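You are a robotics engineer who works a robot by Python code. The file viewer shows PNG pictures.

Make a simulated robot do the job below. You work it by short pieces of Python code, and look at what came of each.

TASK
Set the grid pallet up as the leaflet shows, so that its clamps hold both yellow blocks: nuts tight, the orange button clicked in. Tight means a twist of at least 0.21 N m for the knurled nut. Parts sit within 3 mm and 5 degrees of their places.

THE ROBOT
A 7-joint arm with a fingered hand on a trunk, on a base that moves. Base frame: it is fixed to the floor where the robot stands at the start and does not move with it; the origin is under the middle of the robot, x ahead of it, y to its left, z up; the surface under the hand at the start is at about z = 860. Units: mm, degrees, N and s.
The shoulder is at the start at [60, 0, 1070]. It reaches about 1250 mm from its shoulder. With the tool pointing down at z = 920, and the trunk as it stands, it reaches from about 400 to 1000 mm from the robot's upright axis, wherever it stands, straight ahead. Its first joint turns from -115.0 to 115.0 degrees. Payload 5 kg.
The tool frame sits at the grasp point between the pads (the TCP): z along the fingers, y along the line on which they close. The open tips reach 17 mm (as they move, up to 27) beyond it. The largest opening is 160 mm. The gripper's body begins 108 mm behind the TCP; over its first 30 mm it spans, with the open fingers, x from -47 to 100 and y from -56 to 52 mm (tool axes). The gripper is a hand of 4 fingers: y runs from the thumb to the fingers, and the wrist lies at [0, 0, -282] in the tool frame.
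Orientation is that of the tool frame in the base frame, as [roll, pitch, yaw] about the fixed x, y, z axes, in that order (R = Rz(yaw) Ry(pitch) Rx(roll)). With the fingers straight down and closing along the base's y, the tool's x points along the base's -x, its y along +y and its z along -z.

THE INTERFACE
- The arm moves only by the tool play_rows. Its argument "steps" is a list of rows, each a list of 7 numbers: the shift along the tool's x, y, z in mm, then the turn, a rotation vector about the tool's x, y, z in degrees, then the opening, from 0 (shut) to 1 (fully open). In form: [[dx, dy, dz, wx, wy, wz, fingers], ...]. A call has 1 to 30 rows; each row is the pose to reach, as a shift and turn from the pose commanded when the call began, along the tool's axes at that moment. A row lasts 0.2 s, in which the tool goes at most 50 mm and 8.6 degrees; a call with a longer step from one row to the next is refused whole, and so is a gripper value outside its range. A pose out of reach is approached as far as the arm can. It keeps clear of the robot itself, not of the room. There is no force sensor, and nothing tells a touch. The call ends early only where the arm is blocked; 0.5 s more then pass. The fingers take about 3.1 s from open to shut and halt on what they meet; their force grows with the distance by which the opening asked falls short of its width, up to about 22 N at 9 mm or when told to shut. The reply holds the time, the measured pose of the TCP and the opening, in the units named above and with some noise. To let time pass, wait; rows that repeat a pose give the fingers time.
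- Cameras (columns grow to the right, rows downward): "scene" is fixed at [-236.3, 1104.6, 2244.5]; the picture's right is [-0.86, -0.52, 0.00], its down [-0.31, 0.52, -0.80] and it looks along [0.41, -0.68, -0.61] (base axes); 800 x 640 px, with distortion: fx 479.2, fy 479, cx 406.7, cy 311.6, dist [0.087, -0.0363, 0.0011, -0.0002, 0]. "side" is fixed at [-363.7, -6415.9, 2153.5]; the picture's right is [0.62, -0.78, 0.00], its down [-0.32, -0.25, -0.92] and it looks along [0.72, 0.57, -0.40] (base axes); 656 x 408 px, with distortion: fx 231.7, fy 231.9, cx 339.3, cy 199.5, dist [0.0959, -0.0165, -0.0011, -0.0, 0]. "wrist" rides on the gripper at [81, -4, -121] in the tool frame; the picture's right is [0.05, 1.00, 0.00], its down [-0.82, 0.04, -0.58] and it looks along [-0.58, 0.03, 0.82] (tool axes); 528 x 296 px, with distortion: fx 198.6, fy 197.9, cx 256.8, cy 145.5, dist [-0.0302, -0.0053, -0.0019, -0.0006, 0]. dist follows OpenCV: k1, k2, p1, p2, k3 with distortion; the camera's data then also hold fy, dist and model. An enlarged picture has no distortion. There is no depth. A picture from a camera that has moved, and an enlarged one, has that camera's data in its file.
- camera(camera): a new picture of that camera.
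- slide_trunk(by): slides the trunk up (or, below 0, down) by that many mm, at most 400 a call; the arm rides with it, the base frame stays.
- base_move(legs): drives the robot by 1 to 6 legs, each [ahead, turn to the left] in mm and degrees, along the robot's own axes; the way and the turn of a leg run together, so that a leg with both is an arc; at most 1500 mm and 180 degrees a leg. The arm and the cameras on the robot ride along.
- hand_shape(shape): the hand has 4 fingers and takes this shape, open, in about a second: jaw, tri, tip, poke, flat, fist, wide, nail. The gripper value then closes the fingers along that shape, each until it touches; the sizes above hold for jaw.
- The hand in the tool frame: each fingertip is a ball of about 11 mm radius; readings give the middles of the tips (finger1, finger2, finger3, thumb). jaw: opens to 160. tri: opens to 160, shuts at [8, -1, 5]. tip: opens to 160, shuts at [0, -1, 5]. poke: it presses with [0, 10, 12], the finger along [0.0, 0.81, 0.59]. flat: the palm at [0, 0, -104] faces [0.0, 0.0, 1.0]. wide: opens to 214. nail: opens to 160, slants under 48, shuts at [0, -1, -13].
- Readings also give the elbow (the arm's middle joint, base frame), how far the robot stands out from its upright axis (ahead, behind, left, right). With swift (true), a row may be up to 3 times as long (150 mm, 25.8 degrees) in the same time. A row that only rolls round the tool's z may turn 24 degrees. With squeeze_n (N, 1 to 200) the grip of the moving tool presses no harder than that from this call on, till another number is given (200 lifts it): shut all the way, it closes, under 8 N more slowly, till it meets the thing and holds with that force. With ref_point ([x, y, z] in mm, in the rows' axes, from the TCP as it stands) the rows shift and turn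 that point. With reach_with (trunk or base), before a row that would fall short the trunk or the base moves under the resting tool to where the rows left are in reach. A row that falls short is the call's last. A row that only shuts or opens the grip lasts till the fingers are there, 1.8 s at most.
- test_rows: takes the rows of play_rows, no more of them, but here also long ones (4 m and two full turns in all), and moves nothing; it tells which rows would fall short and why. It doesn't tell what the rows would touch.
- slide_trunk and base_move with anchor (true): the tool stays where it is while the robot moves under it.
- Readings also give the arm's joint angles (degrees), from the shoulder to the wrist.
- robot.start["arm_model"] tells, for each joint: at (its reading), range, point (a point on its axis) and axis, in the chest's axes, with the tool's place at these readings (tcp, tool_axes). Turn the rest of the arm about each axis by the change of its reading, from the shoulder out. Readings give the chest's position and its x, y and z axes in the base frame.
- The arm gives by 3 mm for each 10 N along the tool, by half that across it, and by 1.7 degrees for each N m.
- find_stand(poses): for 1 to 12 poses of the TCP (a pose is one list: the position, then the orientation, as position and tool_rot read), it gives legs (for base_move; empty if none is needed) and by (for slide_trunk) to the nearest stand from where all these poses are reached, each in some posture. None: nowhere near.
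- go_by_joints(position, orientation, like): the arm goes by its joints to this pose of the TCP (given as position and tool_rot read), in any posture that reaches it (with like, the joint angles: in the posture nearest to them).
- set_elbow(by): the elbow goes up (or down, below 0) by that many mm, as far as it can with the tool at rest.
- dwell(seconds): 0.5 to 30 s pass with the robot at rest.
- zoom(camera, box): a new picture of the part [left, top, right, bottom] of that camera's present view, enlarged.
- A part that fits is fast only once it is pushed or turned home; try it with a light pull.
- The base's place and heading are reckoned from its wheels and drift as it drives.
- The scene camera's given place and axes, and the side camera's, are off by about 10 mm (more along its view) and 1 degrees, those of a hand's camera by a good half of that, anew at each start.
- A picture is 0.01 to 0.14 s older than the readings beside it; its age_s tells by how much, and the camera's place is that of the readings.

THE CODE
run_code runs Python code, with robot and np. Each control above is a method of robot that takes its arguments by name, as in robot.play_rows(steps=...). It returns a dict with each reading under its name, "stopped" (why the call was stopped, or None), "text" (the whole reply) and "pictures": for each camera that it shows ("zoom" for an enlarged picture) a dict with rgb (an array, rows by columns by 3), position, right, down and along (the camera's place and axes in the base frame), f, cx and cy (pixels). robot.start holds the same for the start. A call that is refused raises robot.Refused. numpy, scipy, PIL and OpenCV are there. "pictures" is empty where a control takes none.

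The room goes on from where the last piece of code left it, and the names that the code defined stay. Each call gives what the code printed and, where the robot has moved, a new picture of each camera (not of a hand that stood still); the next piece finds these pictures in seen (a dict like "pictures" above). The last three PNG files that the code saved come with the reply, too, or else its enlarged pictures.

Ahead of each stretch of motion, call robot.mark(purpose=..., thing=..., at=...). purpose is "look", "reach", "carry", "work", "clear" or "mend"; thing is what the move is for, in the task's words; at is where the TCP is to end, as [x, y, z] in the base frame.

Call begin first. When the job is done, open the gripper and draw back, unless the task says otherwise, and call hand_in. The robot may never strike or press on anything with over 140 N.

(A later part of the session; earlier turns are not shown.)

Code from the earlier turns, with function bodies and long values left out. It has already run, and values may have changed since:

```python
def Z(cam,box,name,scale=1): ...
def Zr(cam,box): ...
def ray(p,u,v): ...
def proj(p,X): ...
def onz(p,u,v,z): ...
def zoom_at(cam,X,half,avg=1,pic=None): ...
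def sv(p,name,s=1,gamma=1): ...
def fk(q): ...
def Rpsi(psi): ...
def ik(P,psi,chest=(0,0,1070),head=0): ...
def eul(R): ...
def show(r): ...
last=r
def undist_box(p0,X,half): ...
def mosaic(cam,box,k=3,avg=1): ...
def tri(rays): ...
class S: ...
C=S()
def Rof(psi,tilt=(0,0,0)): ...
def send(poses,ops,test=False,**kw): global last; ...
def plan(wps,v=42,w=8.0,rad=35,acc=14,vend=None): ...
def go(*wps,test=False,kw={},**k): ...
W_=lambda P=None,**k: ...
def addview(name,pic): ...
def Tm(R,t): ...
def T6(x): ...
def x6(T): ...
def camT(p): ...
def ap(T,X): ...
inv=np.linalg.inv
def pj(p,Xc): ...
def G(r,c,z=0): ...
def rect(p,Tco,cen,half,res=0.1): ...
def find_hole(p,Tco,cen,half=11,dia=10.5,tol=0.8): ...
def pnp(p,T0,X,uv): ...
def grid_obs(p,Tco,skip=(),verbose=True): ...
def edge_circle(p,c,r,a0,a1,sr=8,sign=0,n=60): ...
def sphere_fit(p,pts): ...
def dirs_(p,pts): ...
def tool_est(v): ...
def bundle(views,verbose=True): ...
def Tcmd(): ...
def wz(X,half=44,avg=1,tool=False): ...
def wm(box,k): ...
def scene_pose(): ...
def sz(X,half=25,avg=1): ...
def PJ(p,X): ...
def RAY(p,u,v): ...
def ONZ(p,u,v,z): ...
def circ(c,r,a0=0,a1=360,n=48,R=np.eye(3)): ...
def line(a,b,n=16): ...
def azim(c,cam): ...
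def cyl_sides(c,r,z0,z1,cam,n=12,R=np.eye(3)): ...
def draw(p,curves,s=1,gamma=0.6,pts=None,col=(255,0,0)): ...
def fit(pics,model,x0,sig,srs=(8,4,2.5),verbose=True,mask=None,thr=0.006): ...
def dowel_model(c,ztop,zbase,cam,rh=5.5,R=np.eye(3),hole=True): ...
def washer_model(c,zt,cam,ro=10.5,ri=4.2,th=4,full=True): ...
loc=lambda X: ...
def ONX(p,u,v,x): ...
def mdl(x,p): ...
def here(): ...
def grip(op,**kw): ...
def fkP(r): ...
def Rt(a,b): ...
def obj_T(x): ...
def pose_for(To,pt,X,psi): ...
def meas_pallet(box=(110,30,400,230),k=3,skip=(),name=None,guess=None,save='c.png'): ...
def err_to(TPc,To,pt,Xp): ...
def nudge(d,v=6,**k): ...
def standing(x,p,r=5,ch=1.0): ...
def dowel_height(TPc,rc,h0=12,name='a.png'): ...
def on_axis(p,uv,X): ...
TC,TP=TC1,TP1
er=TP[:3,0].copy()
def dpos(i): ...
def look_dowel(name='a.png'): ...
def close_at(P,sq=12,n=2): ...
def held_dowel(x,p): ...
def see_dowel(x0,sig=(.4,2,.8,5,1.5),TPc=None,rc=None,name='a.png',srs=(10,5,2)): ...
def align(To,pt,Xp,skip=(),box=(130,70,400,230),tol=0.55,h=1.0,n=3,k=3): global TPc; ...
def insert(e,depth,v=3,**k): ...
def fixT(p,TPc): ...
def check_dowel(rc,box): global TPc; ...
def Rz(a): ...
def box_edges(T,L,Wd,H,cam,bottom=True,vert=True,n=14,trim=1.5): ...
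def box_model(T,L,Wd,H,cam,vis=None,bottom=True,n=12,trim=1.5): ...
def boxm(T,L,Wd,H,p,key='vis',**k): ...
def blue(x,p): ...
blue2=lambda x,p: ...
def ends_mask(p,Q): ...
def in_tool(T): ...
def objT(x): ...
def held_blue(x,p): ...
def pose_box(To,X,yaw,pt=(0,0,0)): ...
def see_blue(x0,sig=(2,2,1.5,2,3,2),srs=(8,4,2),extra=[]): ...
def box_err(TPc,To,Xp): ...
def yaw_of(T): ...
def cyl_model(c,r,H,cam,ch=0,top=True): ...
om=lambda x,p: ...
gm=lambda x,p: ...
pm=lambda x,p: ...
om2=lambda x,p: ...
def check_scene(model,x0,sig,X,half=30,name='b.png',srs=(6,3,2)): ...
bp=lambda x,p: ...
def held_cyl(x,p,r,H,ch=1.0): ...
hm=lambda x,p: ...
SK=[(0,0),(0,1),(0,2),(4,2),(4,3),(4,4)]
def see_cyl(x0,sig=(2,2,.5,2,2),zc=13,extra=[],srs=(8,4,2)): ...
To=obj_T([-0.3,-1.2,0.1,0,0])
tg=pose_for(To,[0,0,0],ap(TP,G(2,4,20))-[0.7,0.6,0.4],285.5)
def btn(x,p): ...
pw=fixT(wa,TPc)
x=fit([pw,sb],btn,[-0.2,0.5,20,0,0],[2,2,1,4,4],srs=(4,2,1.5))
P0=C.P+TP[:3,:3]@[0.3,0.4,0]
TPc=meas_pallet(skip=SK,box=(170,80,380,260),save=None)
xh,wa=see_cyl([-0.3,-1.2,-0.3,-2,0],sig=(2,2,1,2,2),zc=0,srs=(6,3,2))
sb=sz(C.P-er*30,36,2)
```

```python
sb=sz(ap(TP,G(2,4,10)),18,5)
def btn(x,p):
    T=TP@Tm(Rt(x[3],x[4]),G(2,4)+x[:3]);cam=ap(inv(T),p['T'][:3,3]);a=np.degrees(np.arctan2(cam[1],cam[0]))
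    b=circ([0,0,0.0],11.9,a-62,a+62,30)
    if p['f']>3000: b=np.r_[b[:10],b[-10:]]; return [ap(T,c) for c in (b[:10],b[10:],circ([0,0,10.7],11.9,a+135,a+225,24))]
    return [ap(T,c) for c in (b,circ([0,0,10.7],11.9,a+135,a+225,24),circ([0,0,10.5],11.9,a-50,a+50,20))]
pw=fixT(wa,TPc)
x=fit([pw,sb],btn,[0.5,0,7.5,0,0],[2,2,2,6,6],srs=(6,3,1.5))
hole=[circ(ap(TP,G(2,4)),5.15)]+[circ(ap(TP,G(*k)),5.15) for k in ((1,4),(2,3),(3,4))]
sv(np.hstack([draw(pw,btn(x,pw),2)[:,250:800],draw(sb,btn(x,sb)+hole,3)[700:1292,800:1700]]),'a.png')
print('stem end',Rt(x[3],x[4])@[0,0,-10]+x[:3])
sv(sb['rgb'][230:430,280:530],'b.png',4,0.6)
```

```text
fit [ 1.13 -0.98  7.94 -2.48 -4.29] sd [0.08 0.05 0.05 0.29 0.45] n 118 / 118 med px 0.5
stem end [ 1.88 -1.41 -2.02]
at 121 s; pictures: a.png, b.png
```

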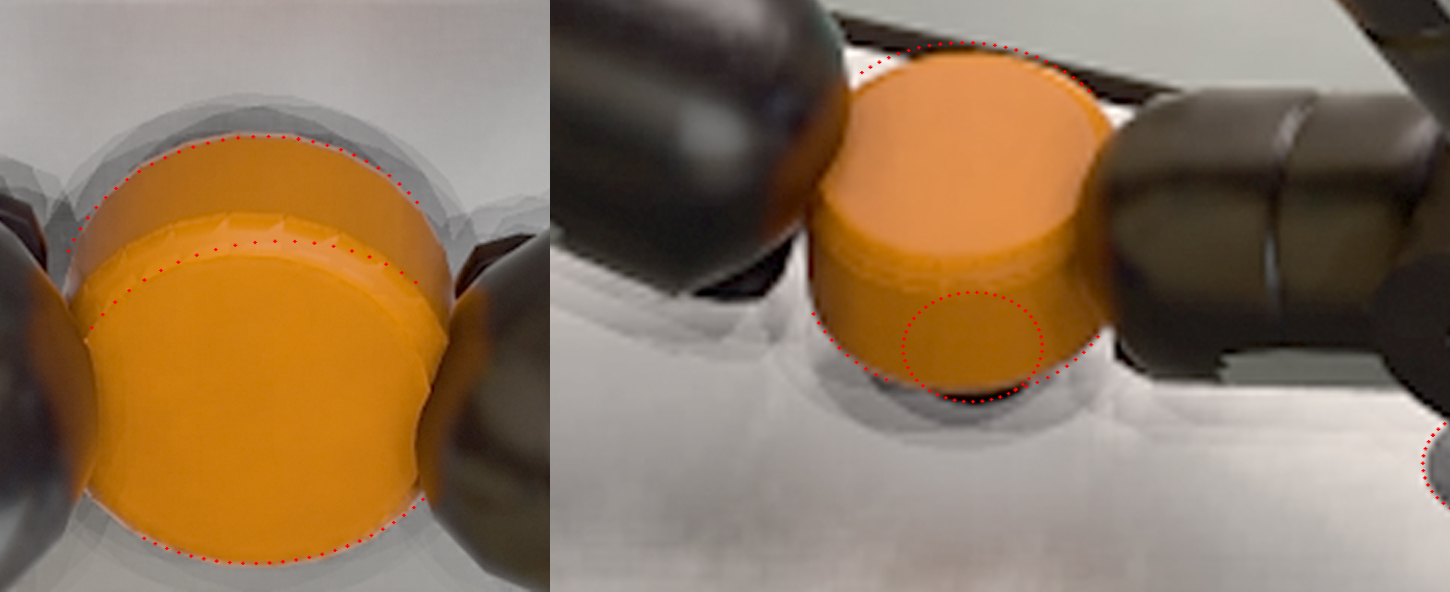

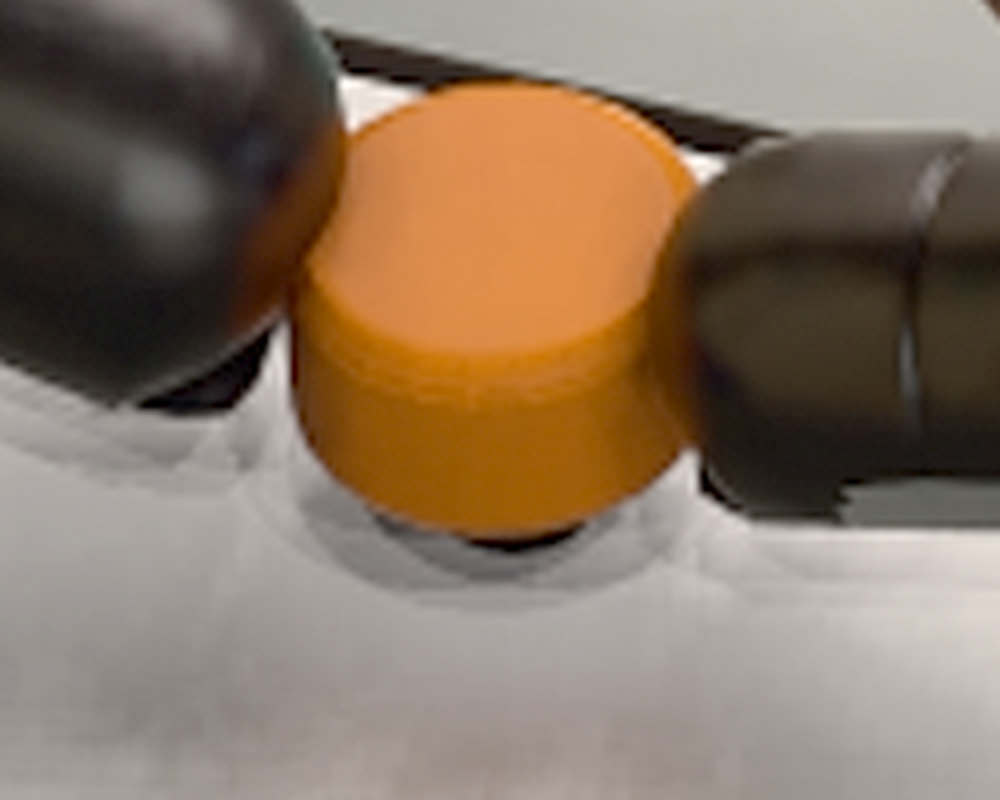

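```python
P0=C.P+TP[:3,:3]@[-0.4,1.1,0]
r=send([(P0,C.psi,C.tilt),(P0-[0,0,1],C.psi,C.tilt),(P0-[0,0,2],C.psi,C.tilt),(P0-[0,0,3],C.psi,C.tilt)],[9/160]*4,squeeze_n=16)
TPc=meas_pallet(skip=SK,box=(170,80,380,260),save=None)
xh,wa=see_cyl([-0.3,-1.2,-0.3,-2,0],sig=(2,2,1,2,2),zc=0,srs=(6,3,2))
print('tcp',ap(inv(TPc),C.P)-G(2,4))
sb=sz(ap(TP,G(2,4,10)),18,3);sv(draw(sb,hole,1)[230:430,280:530],'b.png',4)
```

```text
t 121.7 pos [376.6, 155.7, 918.6] rot [179.0, -0.3, -74.0] open 17.1 stopped None
  tips [[30.3, 103.8, 1.4], [0.2, 17.9, -12.0], [-30.0, 108.7, -1.9], [-0.5, -22.7, -15.0]] q [21.9, 19.0, 47.0, 129.9, -22.0, 40.0, -155.0]
  cmd [374.16 156.49 913.91] 285.5 [0. 0. 0.]
pallet: [(1, 0), (1, 2), (2, 0), (2, 1), (2, 2), (3, 0), (3, 1), (3, 2)] delta [-0.96  1.41 -3.83  0.28 -0.86 -0.37] rms 0.02 sd [0.02 0.06 0.05]
fit [-1.71 -0.96  1.28 -2.51 -0.04] sd [0.29 0.11 0.33 1.42 1.04] n 54 / 54 med px 0.27
tcp [-0.59 -0.58  4.93]
at 122 s; pictures: scene, wrist, side, a.png, b.png
```

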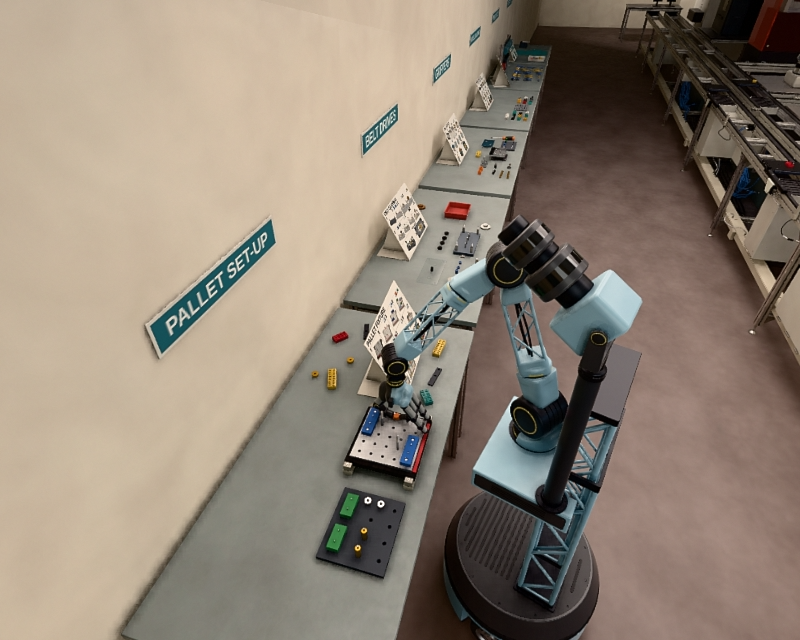

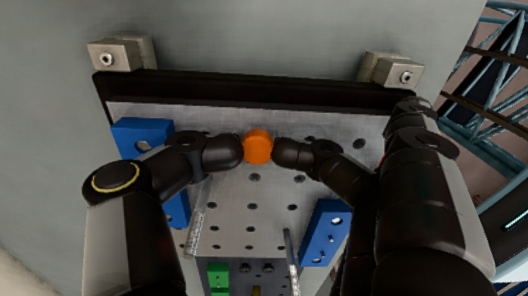

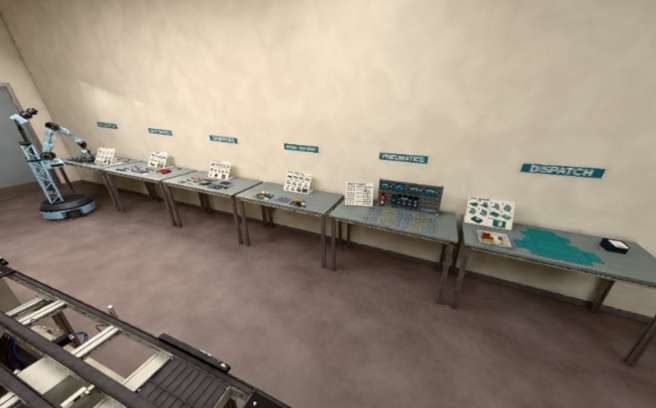

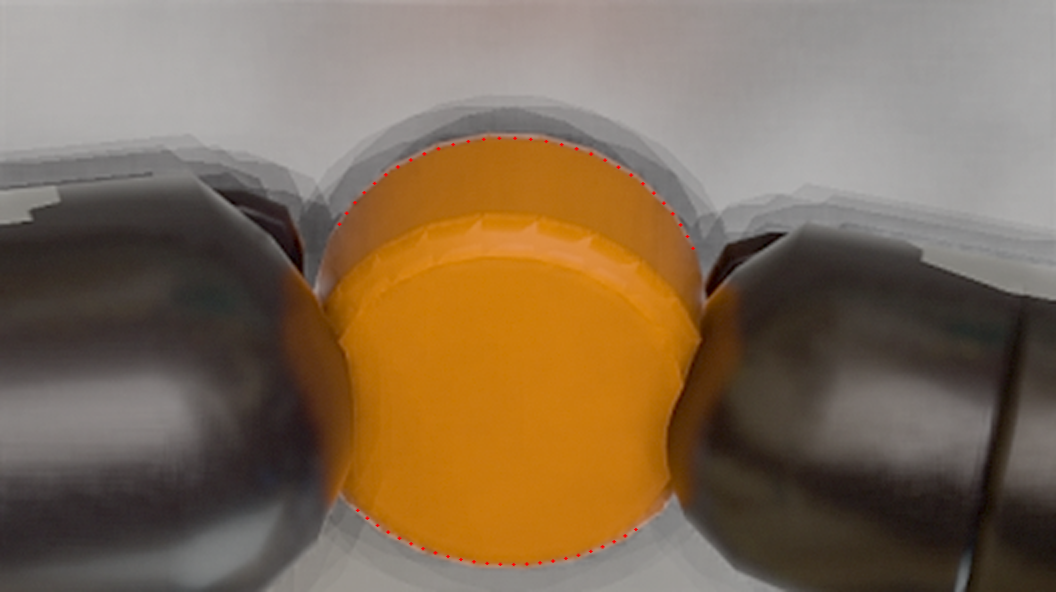

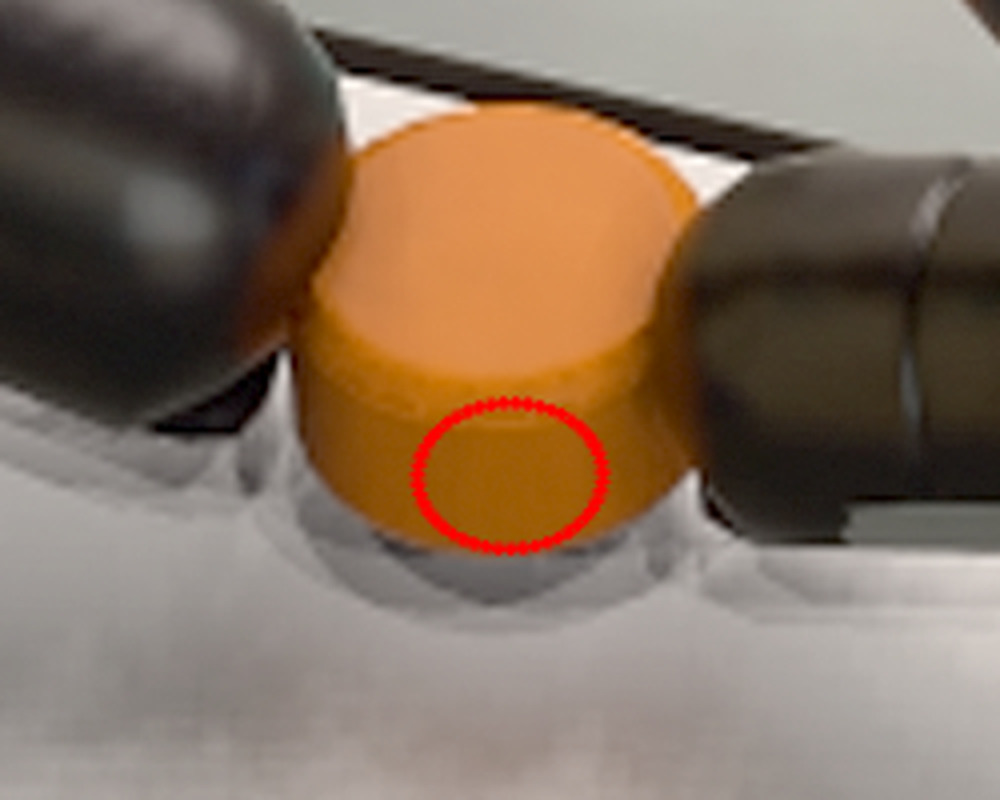

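```python
robot.mark(purpose='clear',thing='orange button',at=list(C.P+[0,0,24]))
P0=C.P+TP[:3,:3]@[0.2,-0.6,2.8]
r=send([(P0,C.psi,C.tilt)]*5,[34/160]*5)
TPc=meas_pallet(skip=SK,box=(170,80,380,260),save=None)
wa=wz([0,0,0],44,2,tool=True);pw=fixT(wa,TPc)
sb=sz(ap(TP,G(2,4,10)),18,3)
def btn(x,p):
    T=TP@Tm(Rt(x[3],x[4]),G(2,4)+x[:3]);cam=ap(inv(T),p['T'][:3,3])
    return [ap(T,c) for c in cyl_model([0,0,0],11.92,11.9,cam,1.1)]
x=fit([pw,sb],btn,[0,0,5,0,0],[2,2,4,6,6],srs=(16,8,4,2))
sv(np.hstack([draw(pw,btn(x,pw),2)[:,250:800],draw(sb,btn(x,sb),3)[700:1292,800:1700]]),'a.png')
```

```text
t 123.1 pos [375.3, 156.0, 916.8] rot [-180.0, 0.0, -74.6] open 33.7 stopped None
  tips [[30.0, 117.7, -7.9], [-0.4, 28.3, -12.1], [-30.1, 117.4, -9.0], [-1.1, -30.1, -14.2]] q [22.2, 18.4, 47.0, 130.7, -21.9, 38.6, -154.6]
  cmd [374.51 155.97 916.71] 285.5 [0. 0. 0.]
pallet: [(1, 0), (1, 2), (2, 0), (2, 1), (2, 2), (3, 0), (3, 1), (3, 2)] delta [-0.8   0.32  0.01  0.1  -0.1   0.02] rms 0.08 sd [0.02 0.08 0.06]
fit [ 0.6  -0.44  5.72  4.06  1.24] sd [0.04 0.08 0.06 0.78 0.38] n 128 / 128 med px 0.57
at 123 s; pictures: scene, wrist, side, a.png
```

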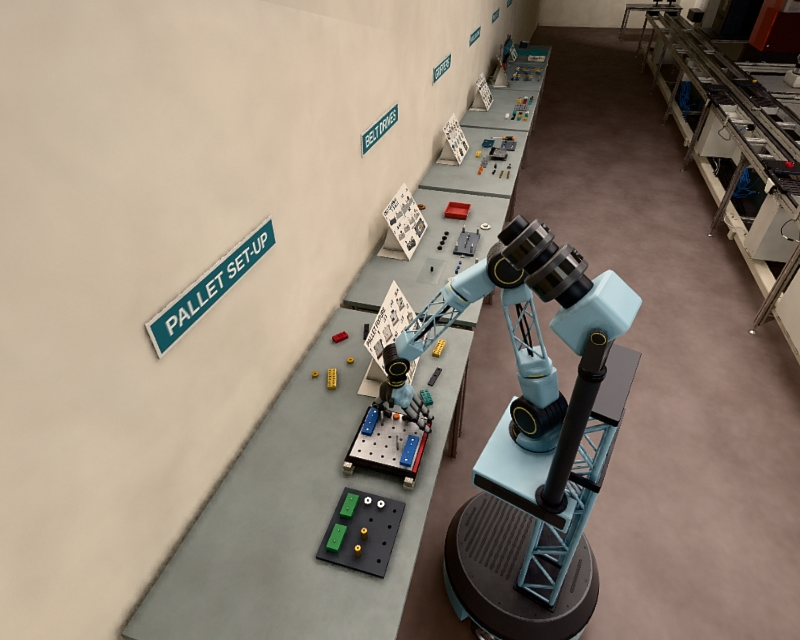

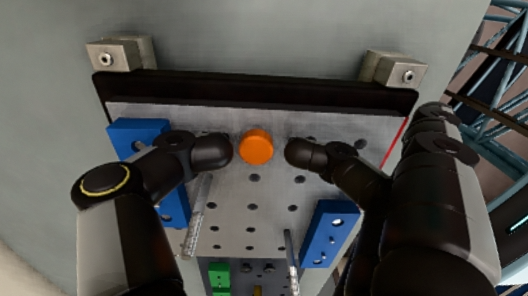

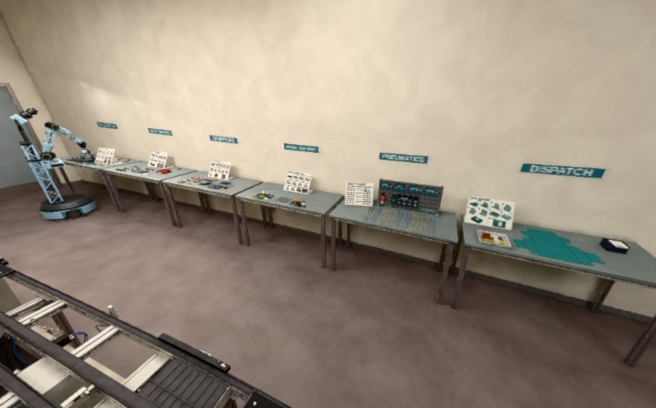

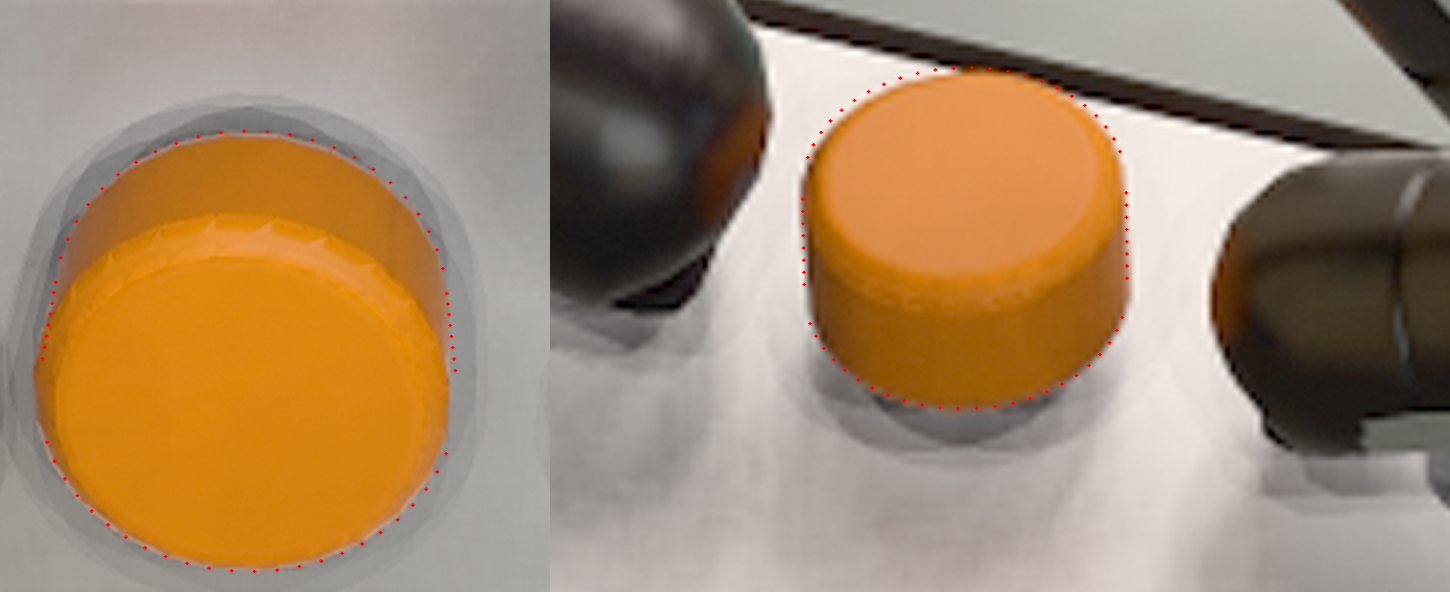

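```python
robot.mark(purpose='work',thing='orange button',at=list(ap(TP,G(2,4,13))))
Pc=ap(TPc,G(2,4,0)+[-0.3,-0.5,0])
r=go(W_(Pc+[0,0,24],v=12))
r=grip(4/160)
r=go(W_(Pc+[0,0,17],v=4,rad=1),W_(Pc+[0,0,8],v=2))
TPc=meas_pallet(skip=SK,box=(170,80,380,260),save=None)
print('tcp',ap(inv(TPc),C.P)-G(2,4))
wa=wz([0,0,5],44,2,tool=True);pw=fixT(wa,TPc)
sb=sz(ap(TP,G(2,4,10)),18,3)
x0=[0,0,0,0,0]
sv(np.hstack([draw(pw,btn(x0,pw),2)[:,250:800],draw(sb,btn(x0,sb),3)[700:1292,800:1700]]),'a.png')
```

```text
t 124.1 pos [376.7, 156.6, 937.2] rot [179.9, 0.0, -74.6] open 34.4 stopped None
  tips [[30.8, 123.0, -13.3], [-0.4, 28.3, -12.1], [-29.9, 124.7, -15.1], [-1.1, -30.1, -14.2]] q [24.2, 16.3, 48.9, 129.7, -19.0, 41.0, -157.2]
  cmd [375.45 155.83 937.09] 285.5 [0. 0. 0.]
t 126.0 pos [376.6, 156.4, 937.0] rot [179.9, -0.1, -74.4] open 4.8 stopped None
  tips [[29.9, 122.2, -12.1], [0.2, 14.2, -12.9], [-29.4, 125.2, -15.2], [-0.5, -15.4, -13.1]] q [24.1, 16.4, 48.9, 129.7, -19.0, 41.0, -157.2]
  cmd [375.45 155.83 937.09] 285.5 [0. 0. 0.]
t 127.9 pos [377.1, 156.8, 924.7] rot [180.0, 0.0, -74.4] open 5.1 stopped None
  tips [[29.9, 122.2, -12.1], [-0.1, 12.2, -11.5], [-29.9, 124.4, -14.3], [0.7, -14.2, -14.3]] q [22.8, 17.8, 47.7, 130.3, -20.9, 39.5, -155.5]
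  cmd [375.45 155.83 921.09] 285.5 [0. 0. 0.]
pallet: [(1, 0), (1, 2), (2, 0), (2, 1), (2, 2), (3, 0), (3, 1), (3, 2)] delta [-0.41 -0.93 -2.96  0.05 -0.08  0.01] rms 0.06 sd [0.02 0.08 0.06]
tcp [-0.65  0.76 10.91]
at 128 s; pictures: scene, wrist, side, a.png
```

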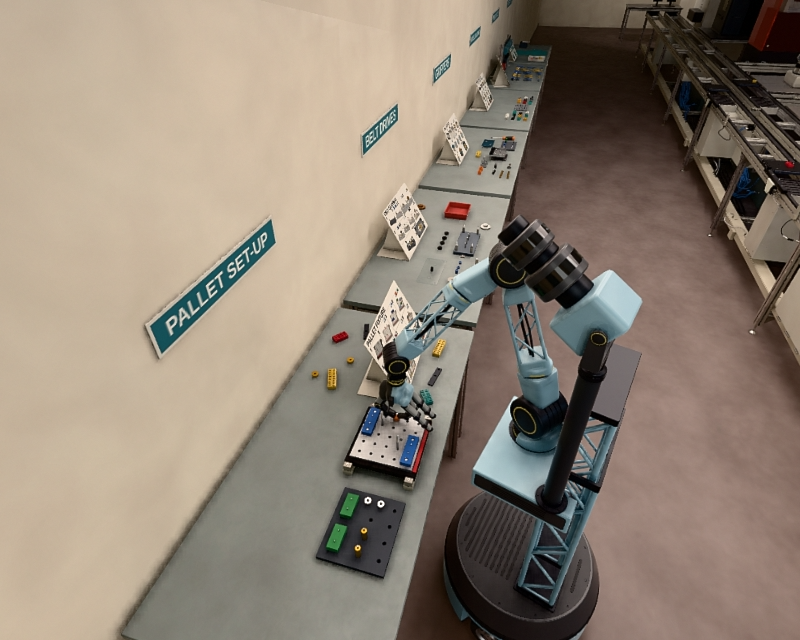

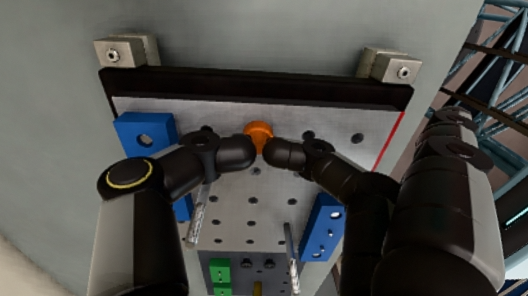

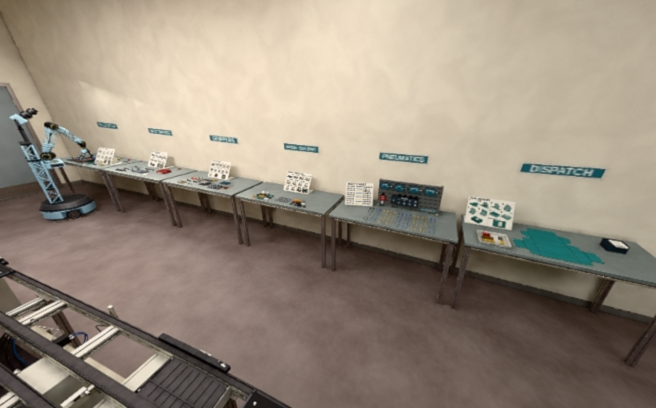

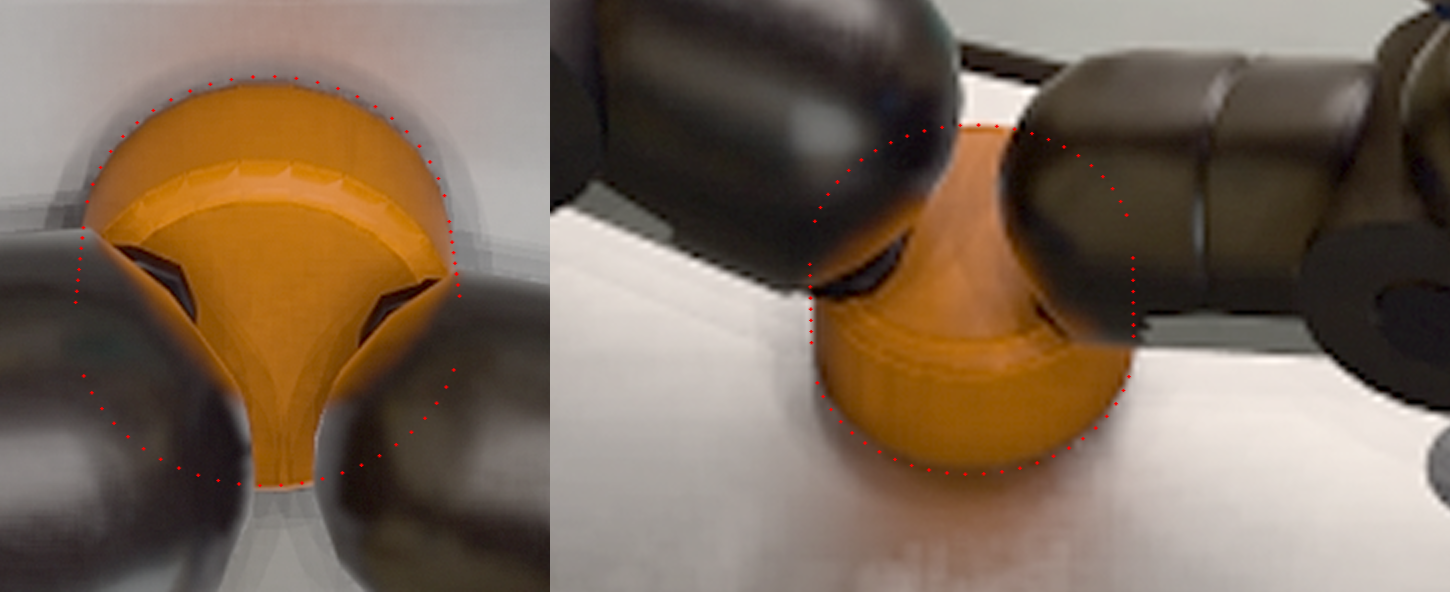

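```python
sb0=sb;pw0=pw
r=go(W_(Pc+[0,0,2],v=2))
TPc=meas_pallet(skip=SK,box=(170,80,380,260),save=None)
print('tcp',ap(inv(TPc),C.P)-G(2,4))
wa=wz([0,0,5],44,2,tool=True);pw=fixT(wa,TPc)
sb=sz(ap(TP,G(2,4,10)),18,3)
sv(np.hstack([draw(pw,btn(x0,pw),2)[:,250:800],draw(sb,btn(x0,sb),3)[700:1292,800:1700]]),'a.png')
sv(np.hstack([s_['rgb'][290:410,340:480] for s_ in (sb0,sb)]),'b.png',6,0.7)
```

```text
t 128.8 pos [375.4, 157.1, 923.1] rot [-179.8, -0.2, -74.5] open 5.2 stopped None
  tips [[29.9, 122.2, -12.1], [-0.1, 12.2, -11.5], [-29.9, 124.4, -14.3], [0.2, -13.7, -14.4]] q [22.6, 17.9, 47.6, 130.4, -21.2, 39.3, -155.2]
  cmd [375.45 155.83 915.09] 285.5 [0. 0. 0.]
Traceback (most recent call last):
  File "code71", line 4, in <module>
    TPc=meas_pallet(skip=SK,box=(170,80,380,260),save=None)
  File "code26", line 16, in meas_pallet
    s=least_squares(f,np.zeros(6),loss='soft_l1');Tc=g@T6(s.x)
  File "code26", line 15, in f
    def f(x): return np.r_[(pj(m,ap(inv(m['T'])@g@T6(x),X))-uv).ravel()/0.08,x[3:5]/0.3,x[5]/0.5,x[:3]/3]
                                 ~~^^^^^^^^^^^^^^^^^^^^^^^
  File "code13", line 9, in ap
    def ap(T,X): return np.array(X,float)@T[:3,:3].T+T[:3,3]
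                        ~~~~~~~~~~~~~~~~~^~~~~~~~~~~
ValueError: matmul: Input operand 1 has a mismatch in its core dimension 0, with gufunc signature (n?,k),(k,m?)->(n?,m?) (size 3 is different from 0)
at 129 s; pictures: scene, wrist, side, 594_zoom.png, 595_zoom.png, 596_zoom.png
```

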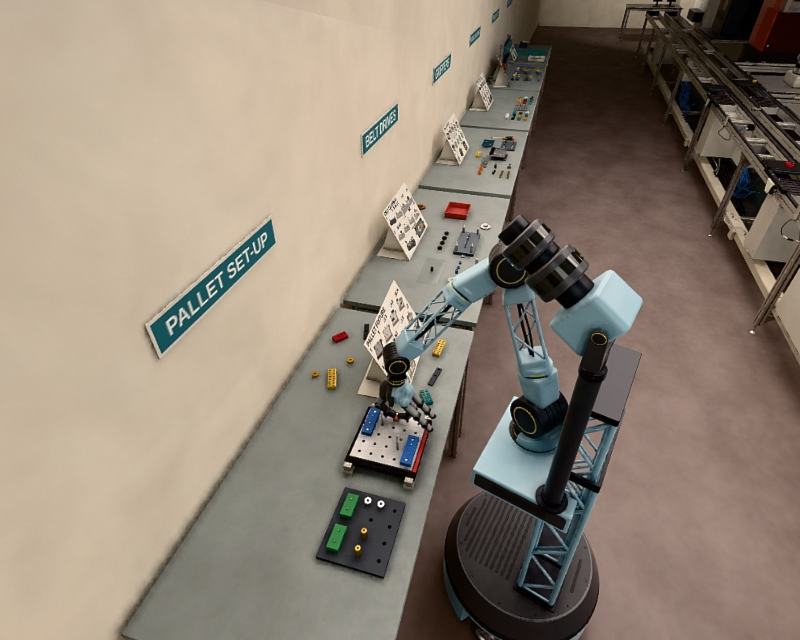

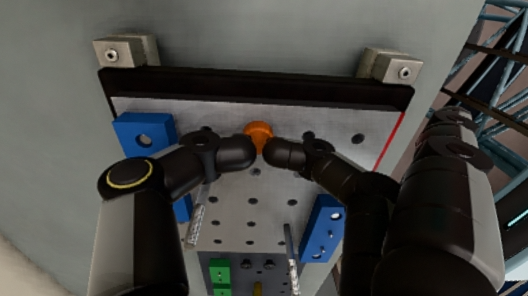

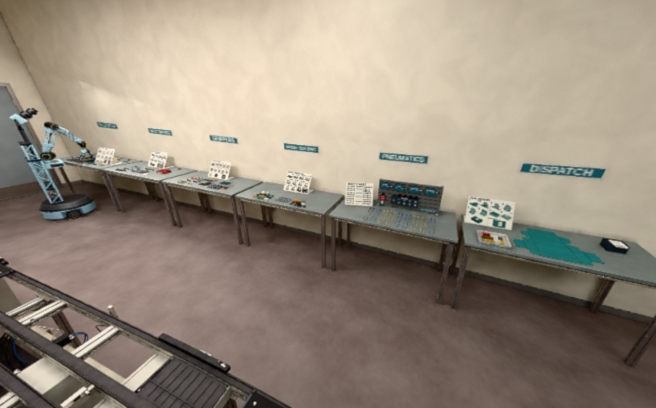

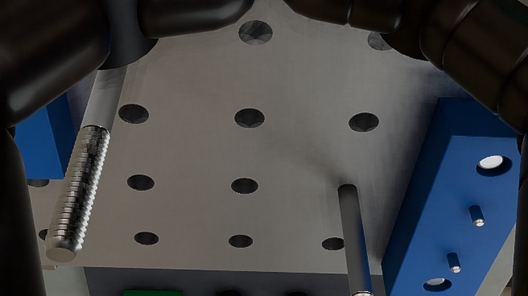

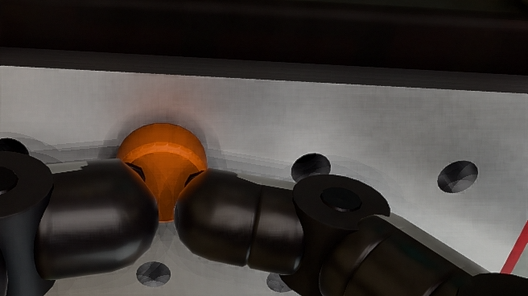

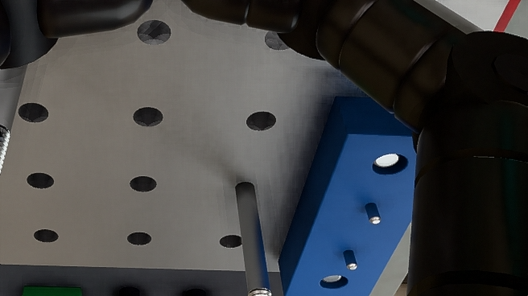

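```python
def gs():
    d=C.P-np.array(last['position'])+[1.0,0.3,0.3]
    return Tm(np.eye(3),d)@TP if np.linalg.norm(d)>3 else TP
TPc=meas_pallet(skip=SK,box=(170,80,380,260),save=None,guess=gs())
print('tcp',ap(inv(TPc),C.P)-G(2,4))
wa=wz([0,0,5],44,2,tool=True);pw=fixT(wa,TPc)
sb=sz(ap(TP,G(2,4,10)),18,3)
sv(np.hstack([draw(pw,btn(x0,pw),2)[:,250:800],draw(sb,btn(x0,sb),3)[700:1292,800:1700]]),'a.png')
sv(np.hstack([s_['rgb'][290:410,340:480] for s_ in (sb0,sb)]),'b.png',6,0.7)
```

```text
pallet: [(1, 0), (1, 2), (2, 0), (2, 1), (2, 2), (3, 0), (3, 1), (3, 2)] delta [-0.98  0.13 -0.23  0.1   0.04 -0.01] rms 0.07 sd [0.02 0.08 0.06]
tcp [-0.83  0.92  9.95]
at 129 s; pictures: a.png, b.png
```

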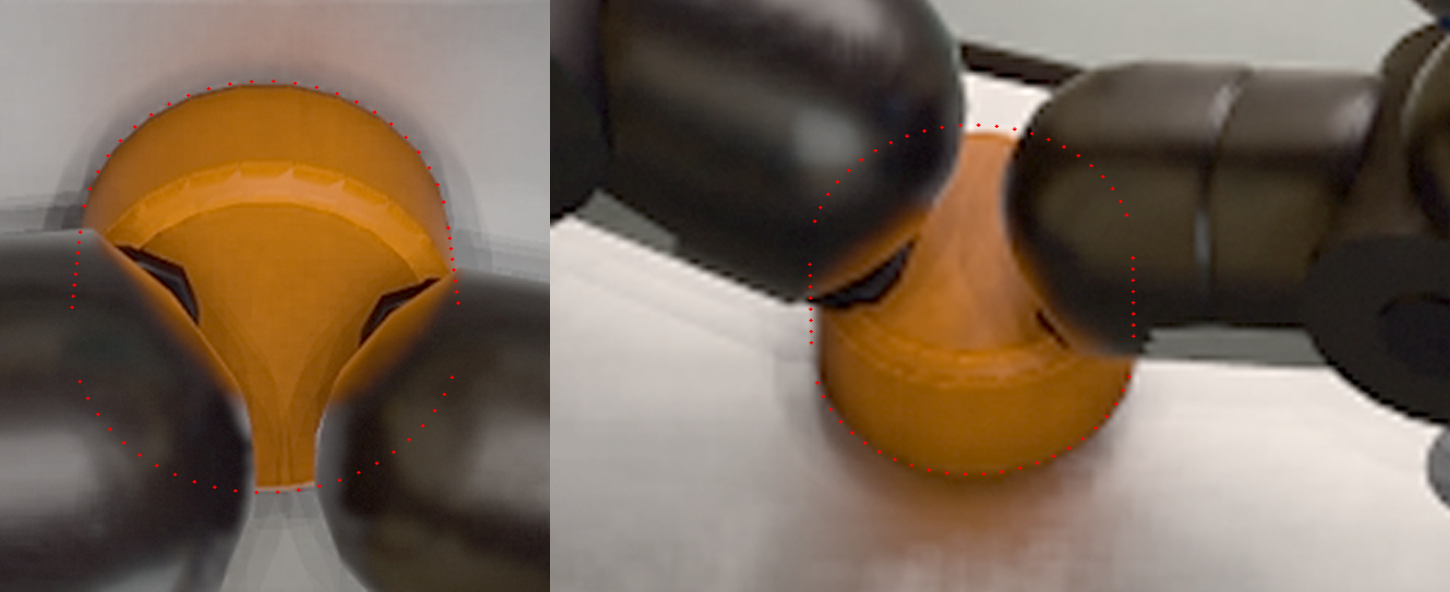

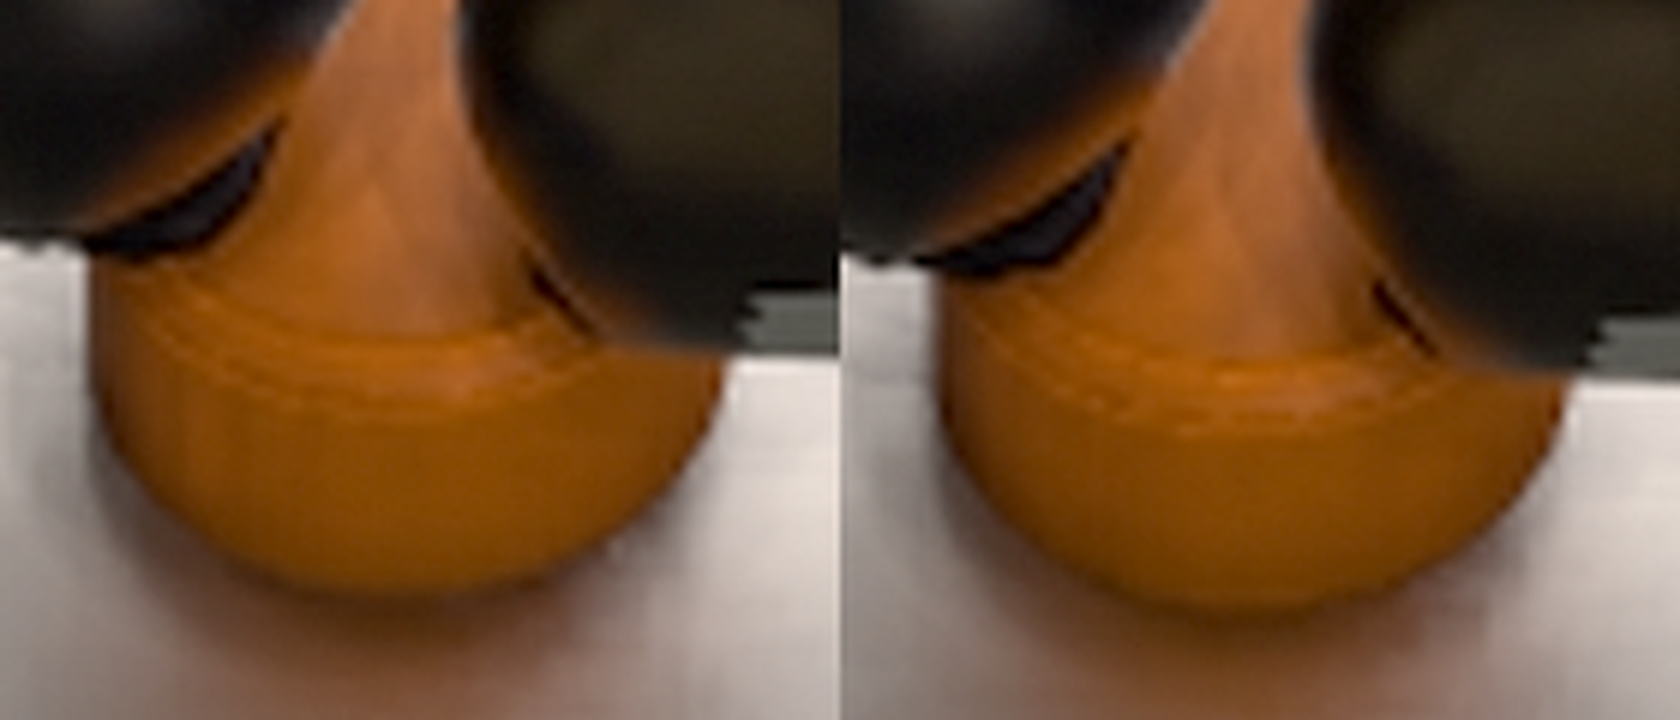

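```python
robot.mark(purpose='work',thing='orange button',at=list(ap(TP,G(2,4,4))))
Pc=ap(TP,G(2,4,0))-TP[:3,:3]@[1.3,0.3,0]
r=go(W_(Pc+[0,0,16],v=8))
r=grip(33/160)
sb1=sz(ap(TP,G(2,4,10)),18,3)
r=go(W_(Pc+[0,0,1.0],v=8))
r=send([here()]*2,[0,0],squeeze_n=7)
r=go(W_(C.P+[0,0,3.5],v=2))
TPc=meas_pallet(skip=SK,box=(170,80,380,260),save=None,guess=gs())
print('tcp',ap(inv(TPc),C.P)-G(2,4))
wa=wz([0,0,0],44,2,tool=True);pw=fixT(wa,TPc)
sb=sz(ap(TP,G(2,4,10)),18,3)
sv(np.hstack([draw(pw,btn(x0,pw),2)[:,250:800],draw(sb,btn(x0,sb),3)[700:1292,800:1700]]),'a.png')
sv(np.hstack([s_['rgb'][270:410,340:480] for s_ in (sb1,sb)]),'b.png',6,0.7)
```

```text
t 129.9 pos [376.3, 156.2, 930.5] rot [179.9, -0.1, -74.5] open 4.7 stopped None
  tips [[29.9, 122.2, -12.1], [0.0, 12.8, -11.4], [-29.9, 124.4, -14.3], [0.1, -16.5, -12.4]] q [23.5, 17.2, 48.3, 130.1, -20.2, 40.1, -156.2]
  cmd [375.26 155.65 929.21] 285.5 [0. 0. 0.]
t 131.0 pos [376.1, 156.3, 930.5] rot [179.9, -0.1, -74.5] open 31.3 stopped None
  tips [[29.9, 122.2, -12.1], [1.0, 27.4, -10.6], [-29.9, 124.4, -14.3], [0.4, -29.2, -14.3]] q [23.5, 17.2, 48.2, 130.1, -20.2, 40.1, -156.2]
  cmd [375.26 155.65 929.21] 285.5 [0. 0. 0.]
t 132.0 pos [374.7, 155.4, 914.1] rot [-179.9, -0.1, -74.7] open 31.2 stopped None
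  tips [[29.9, 122.2, -12.1], [1.0, 27.4, -10.6], [-29.9, 124.4, -14.3], [0.4, -29.2, -14.3]] q [22.2, 18.6, 46.9, 130.9, -22.3, 38.3, -154.3]
  cmd [375.26 155.65 914.21] 285.5 [0. 0. 0.]
t 133.3 pos [375.5, 154.3, 913.7] rot [180.0, -0.1, -74.6] open 19.5 stopped None
  tips [[30.1, 112.4, -4.8], [0.0, 19.6, -12.0], [-29.3, 115.5, -7.7], [-0.7, -23.2, -14.7]] q [22.1, 18.8, 46.8, 130.8, -22.4, 38.3, -154.3]
  cmd [375.26 155.65 914.21] 285.5 [0. 0. 0.]
t 134.2 pos [375.1, 155.1, 919.6] rot [179.7, -0.1, -74.2] open 16.4 stopped None
  tips [[30.4, 106.3, -1.3], [0.4, 18.6, -12.0], [-29.7, 107.5, -1.5], [0.3, -22.0, -14.5]] q [22.6, 18.4, 47.4, 130.4, -21.7, 39.2, -155.2]
  cmd [375.26 155.65 917.71] 285.5 [0. 0. 0.]
pallet: [(1, 0), (1, 2), (2, 0), (2, 1), (2, 2), (3, 0), (3, 1), (3, 2)] delta [ 0.44  0.64 -0.91  0.08 -0.32 -0.23] rms 0.06 sd [0.02 0.08 0.06]
tcp [-1.39 -0.94  5.54]
at 134 s; pictures: scene, wrist, side, a.png, b.png
```

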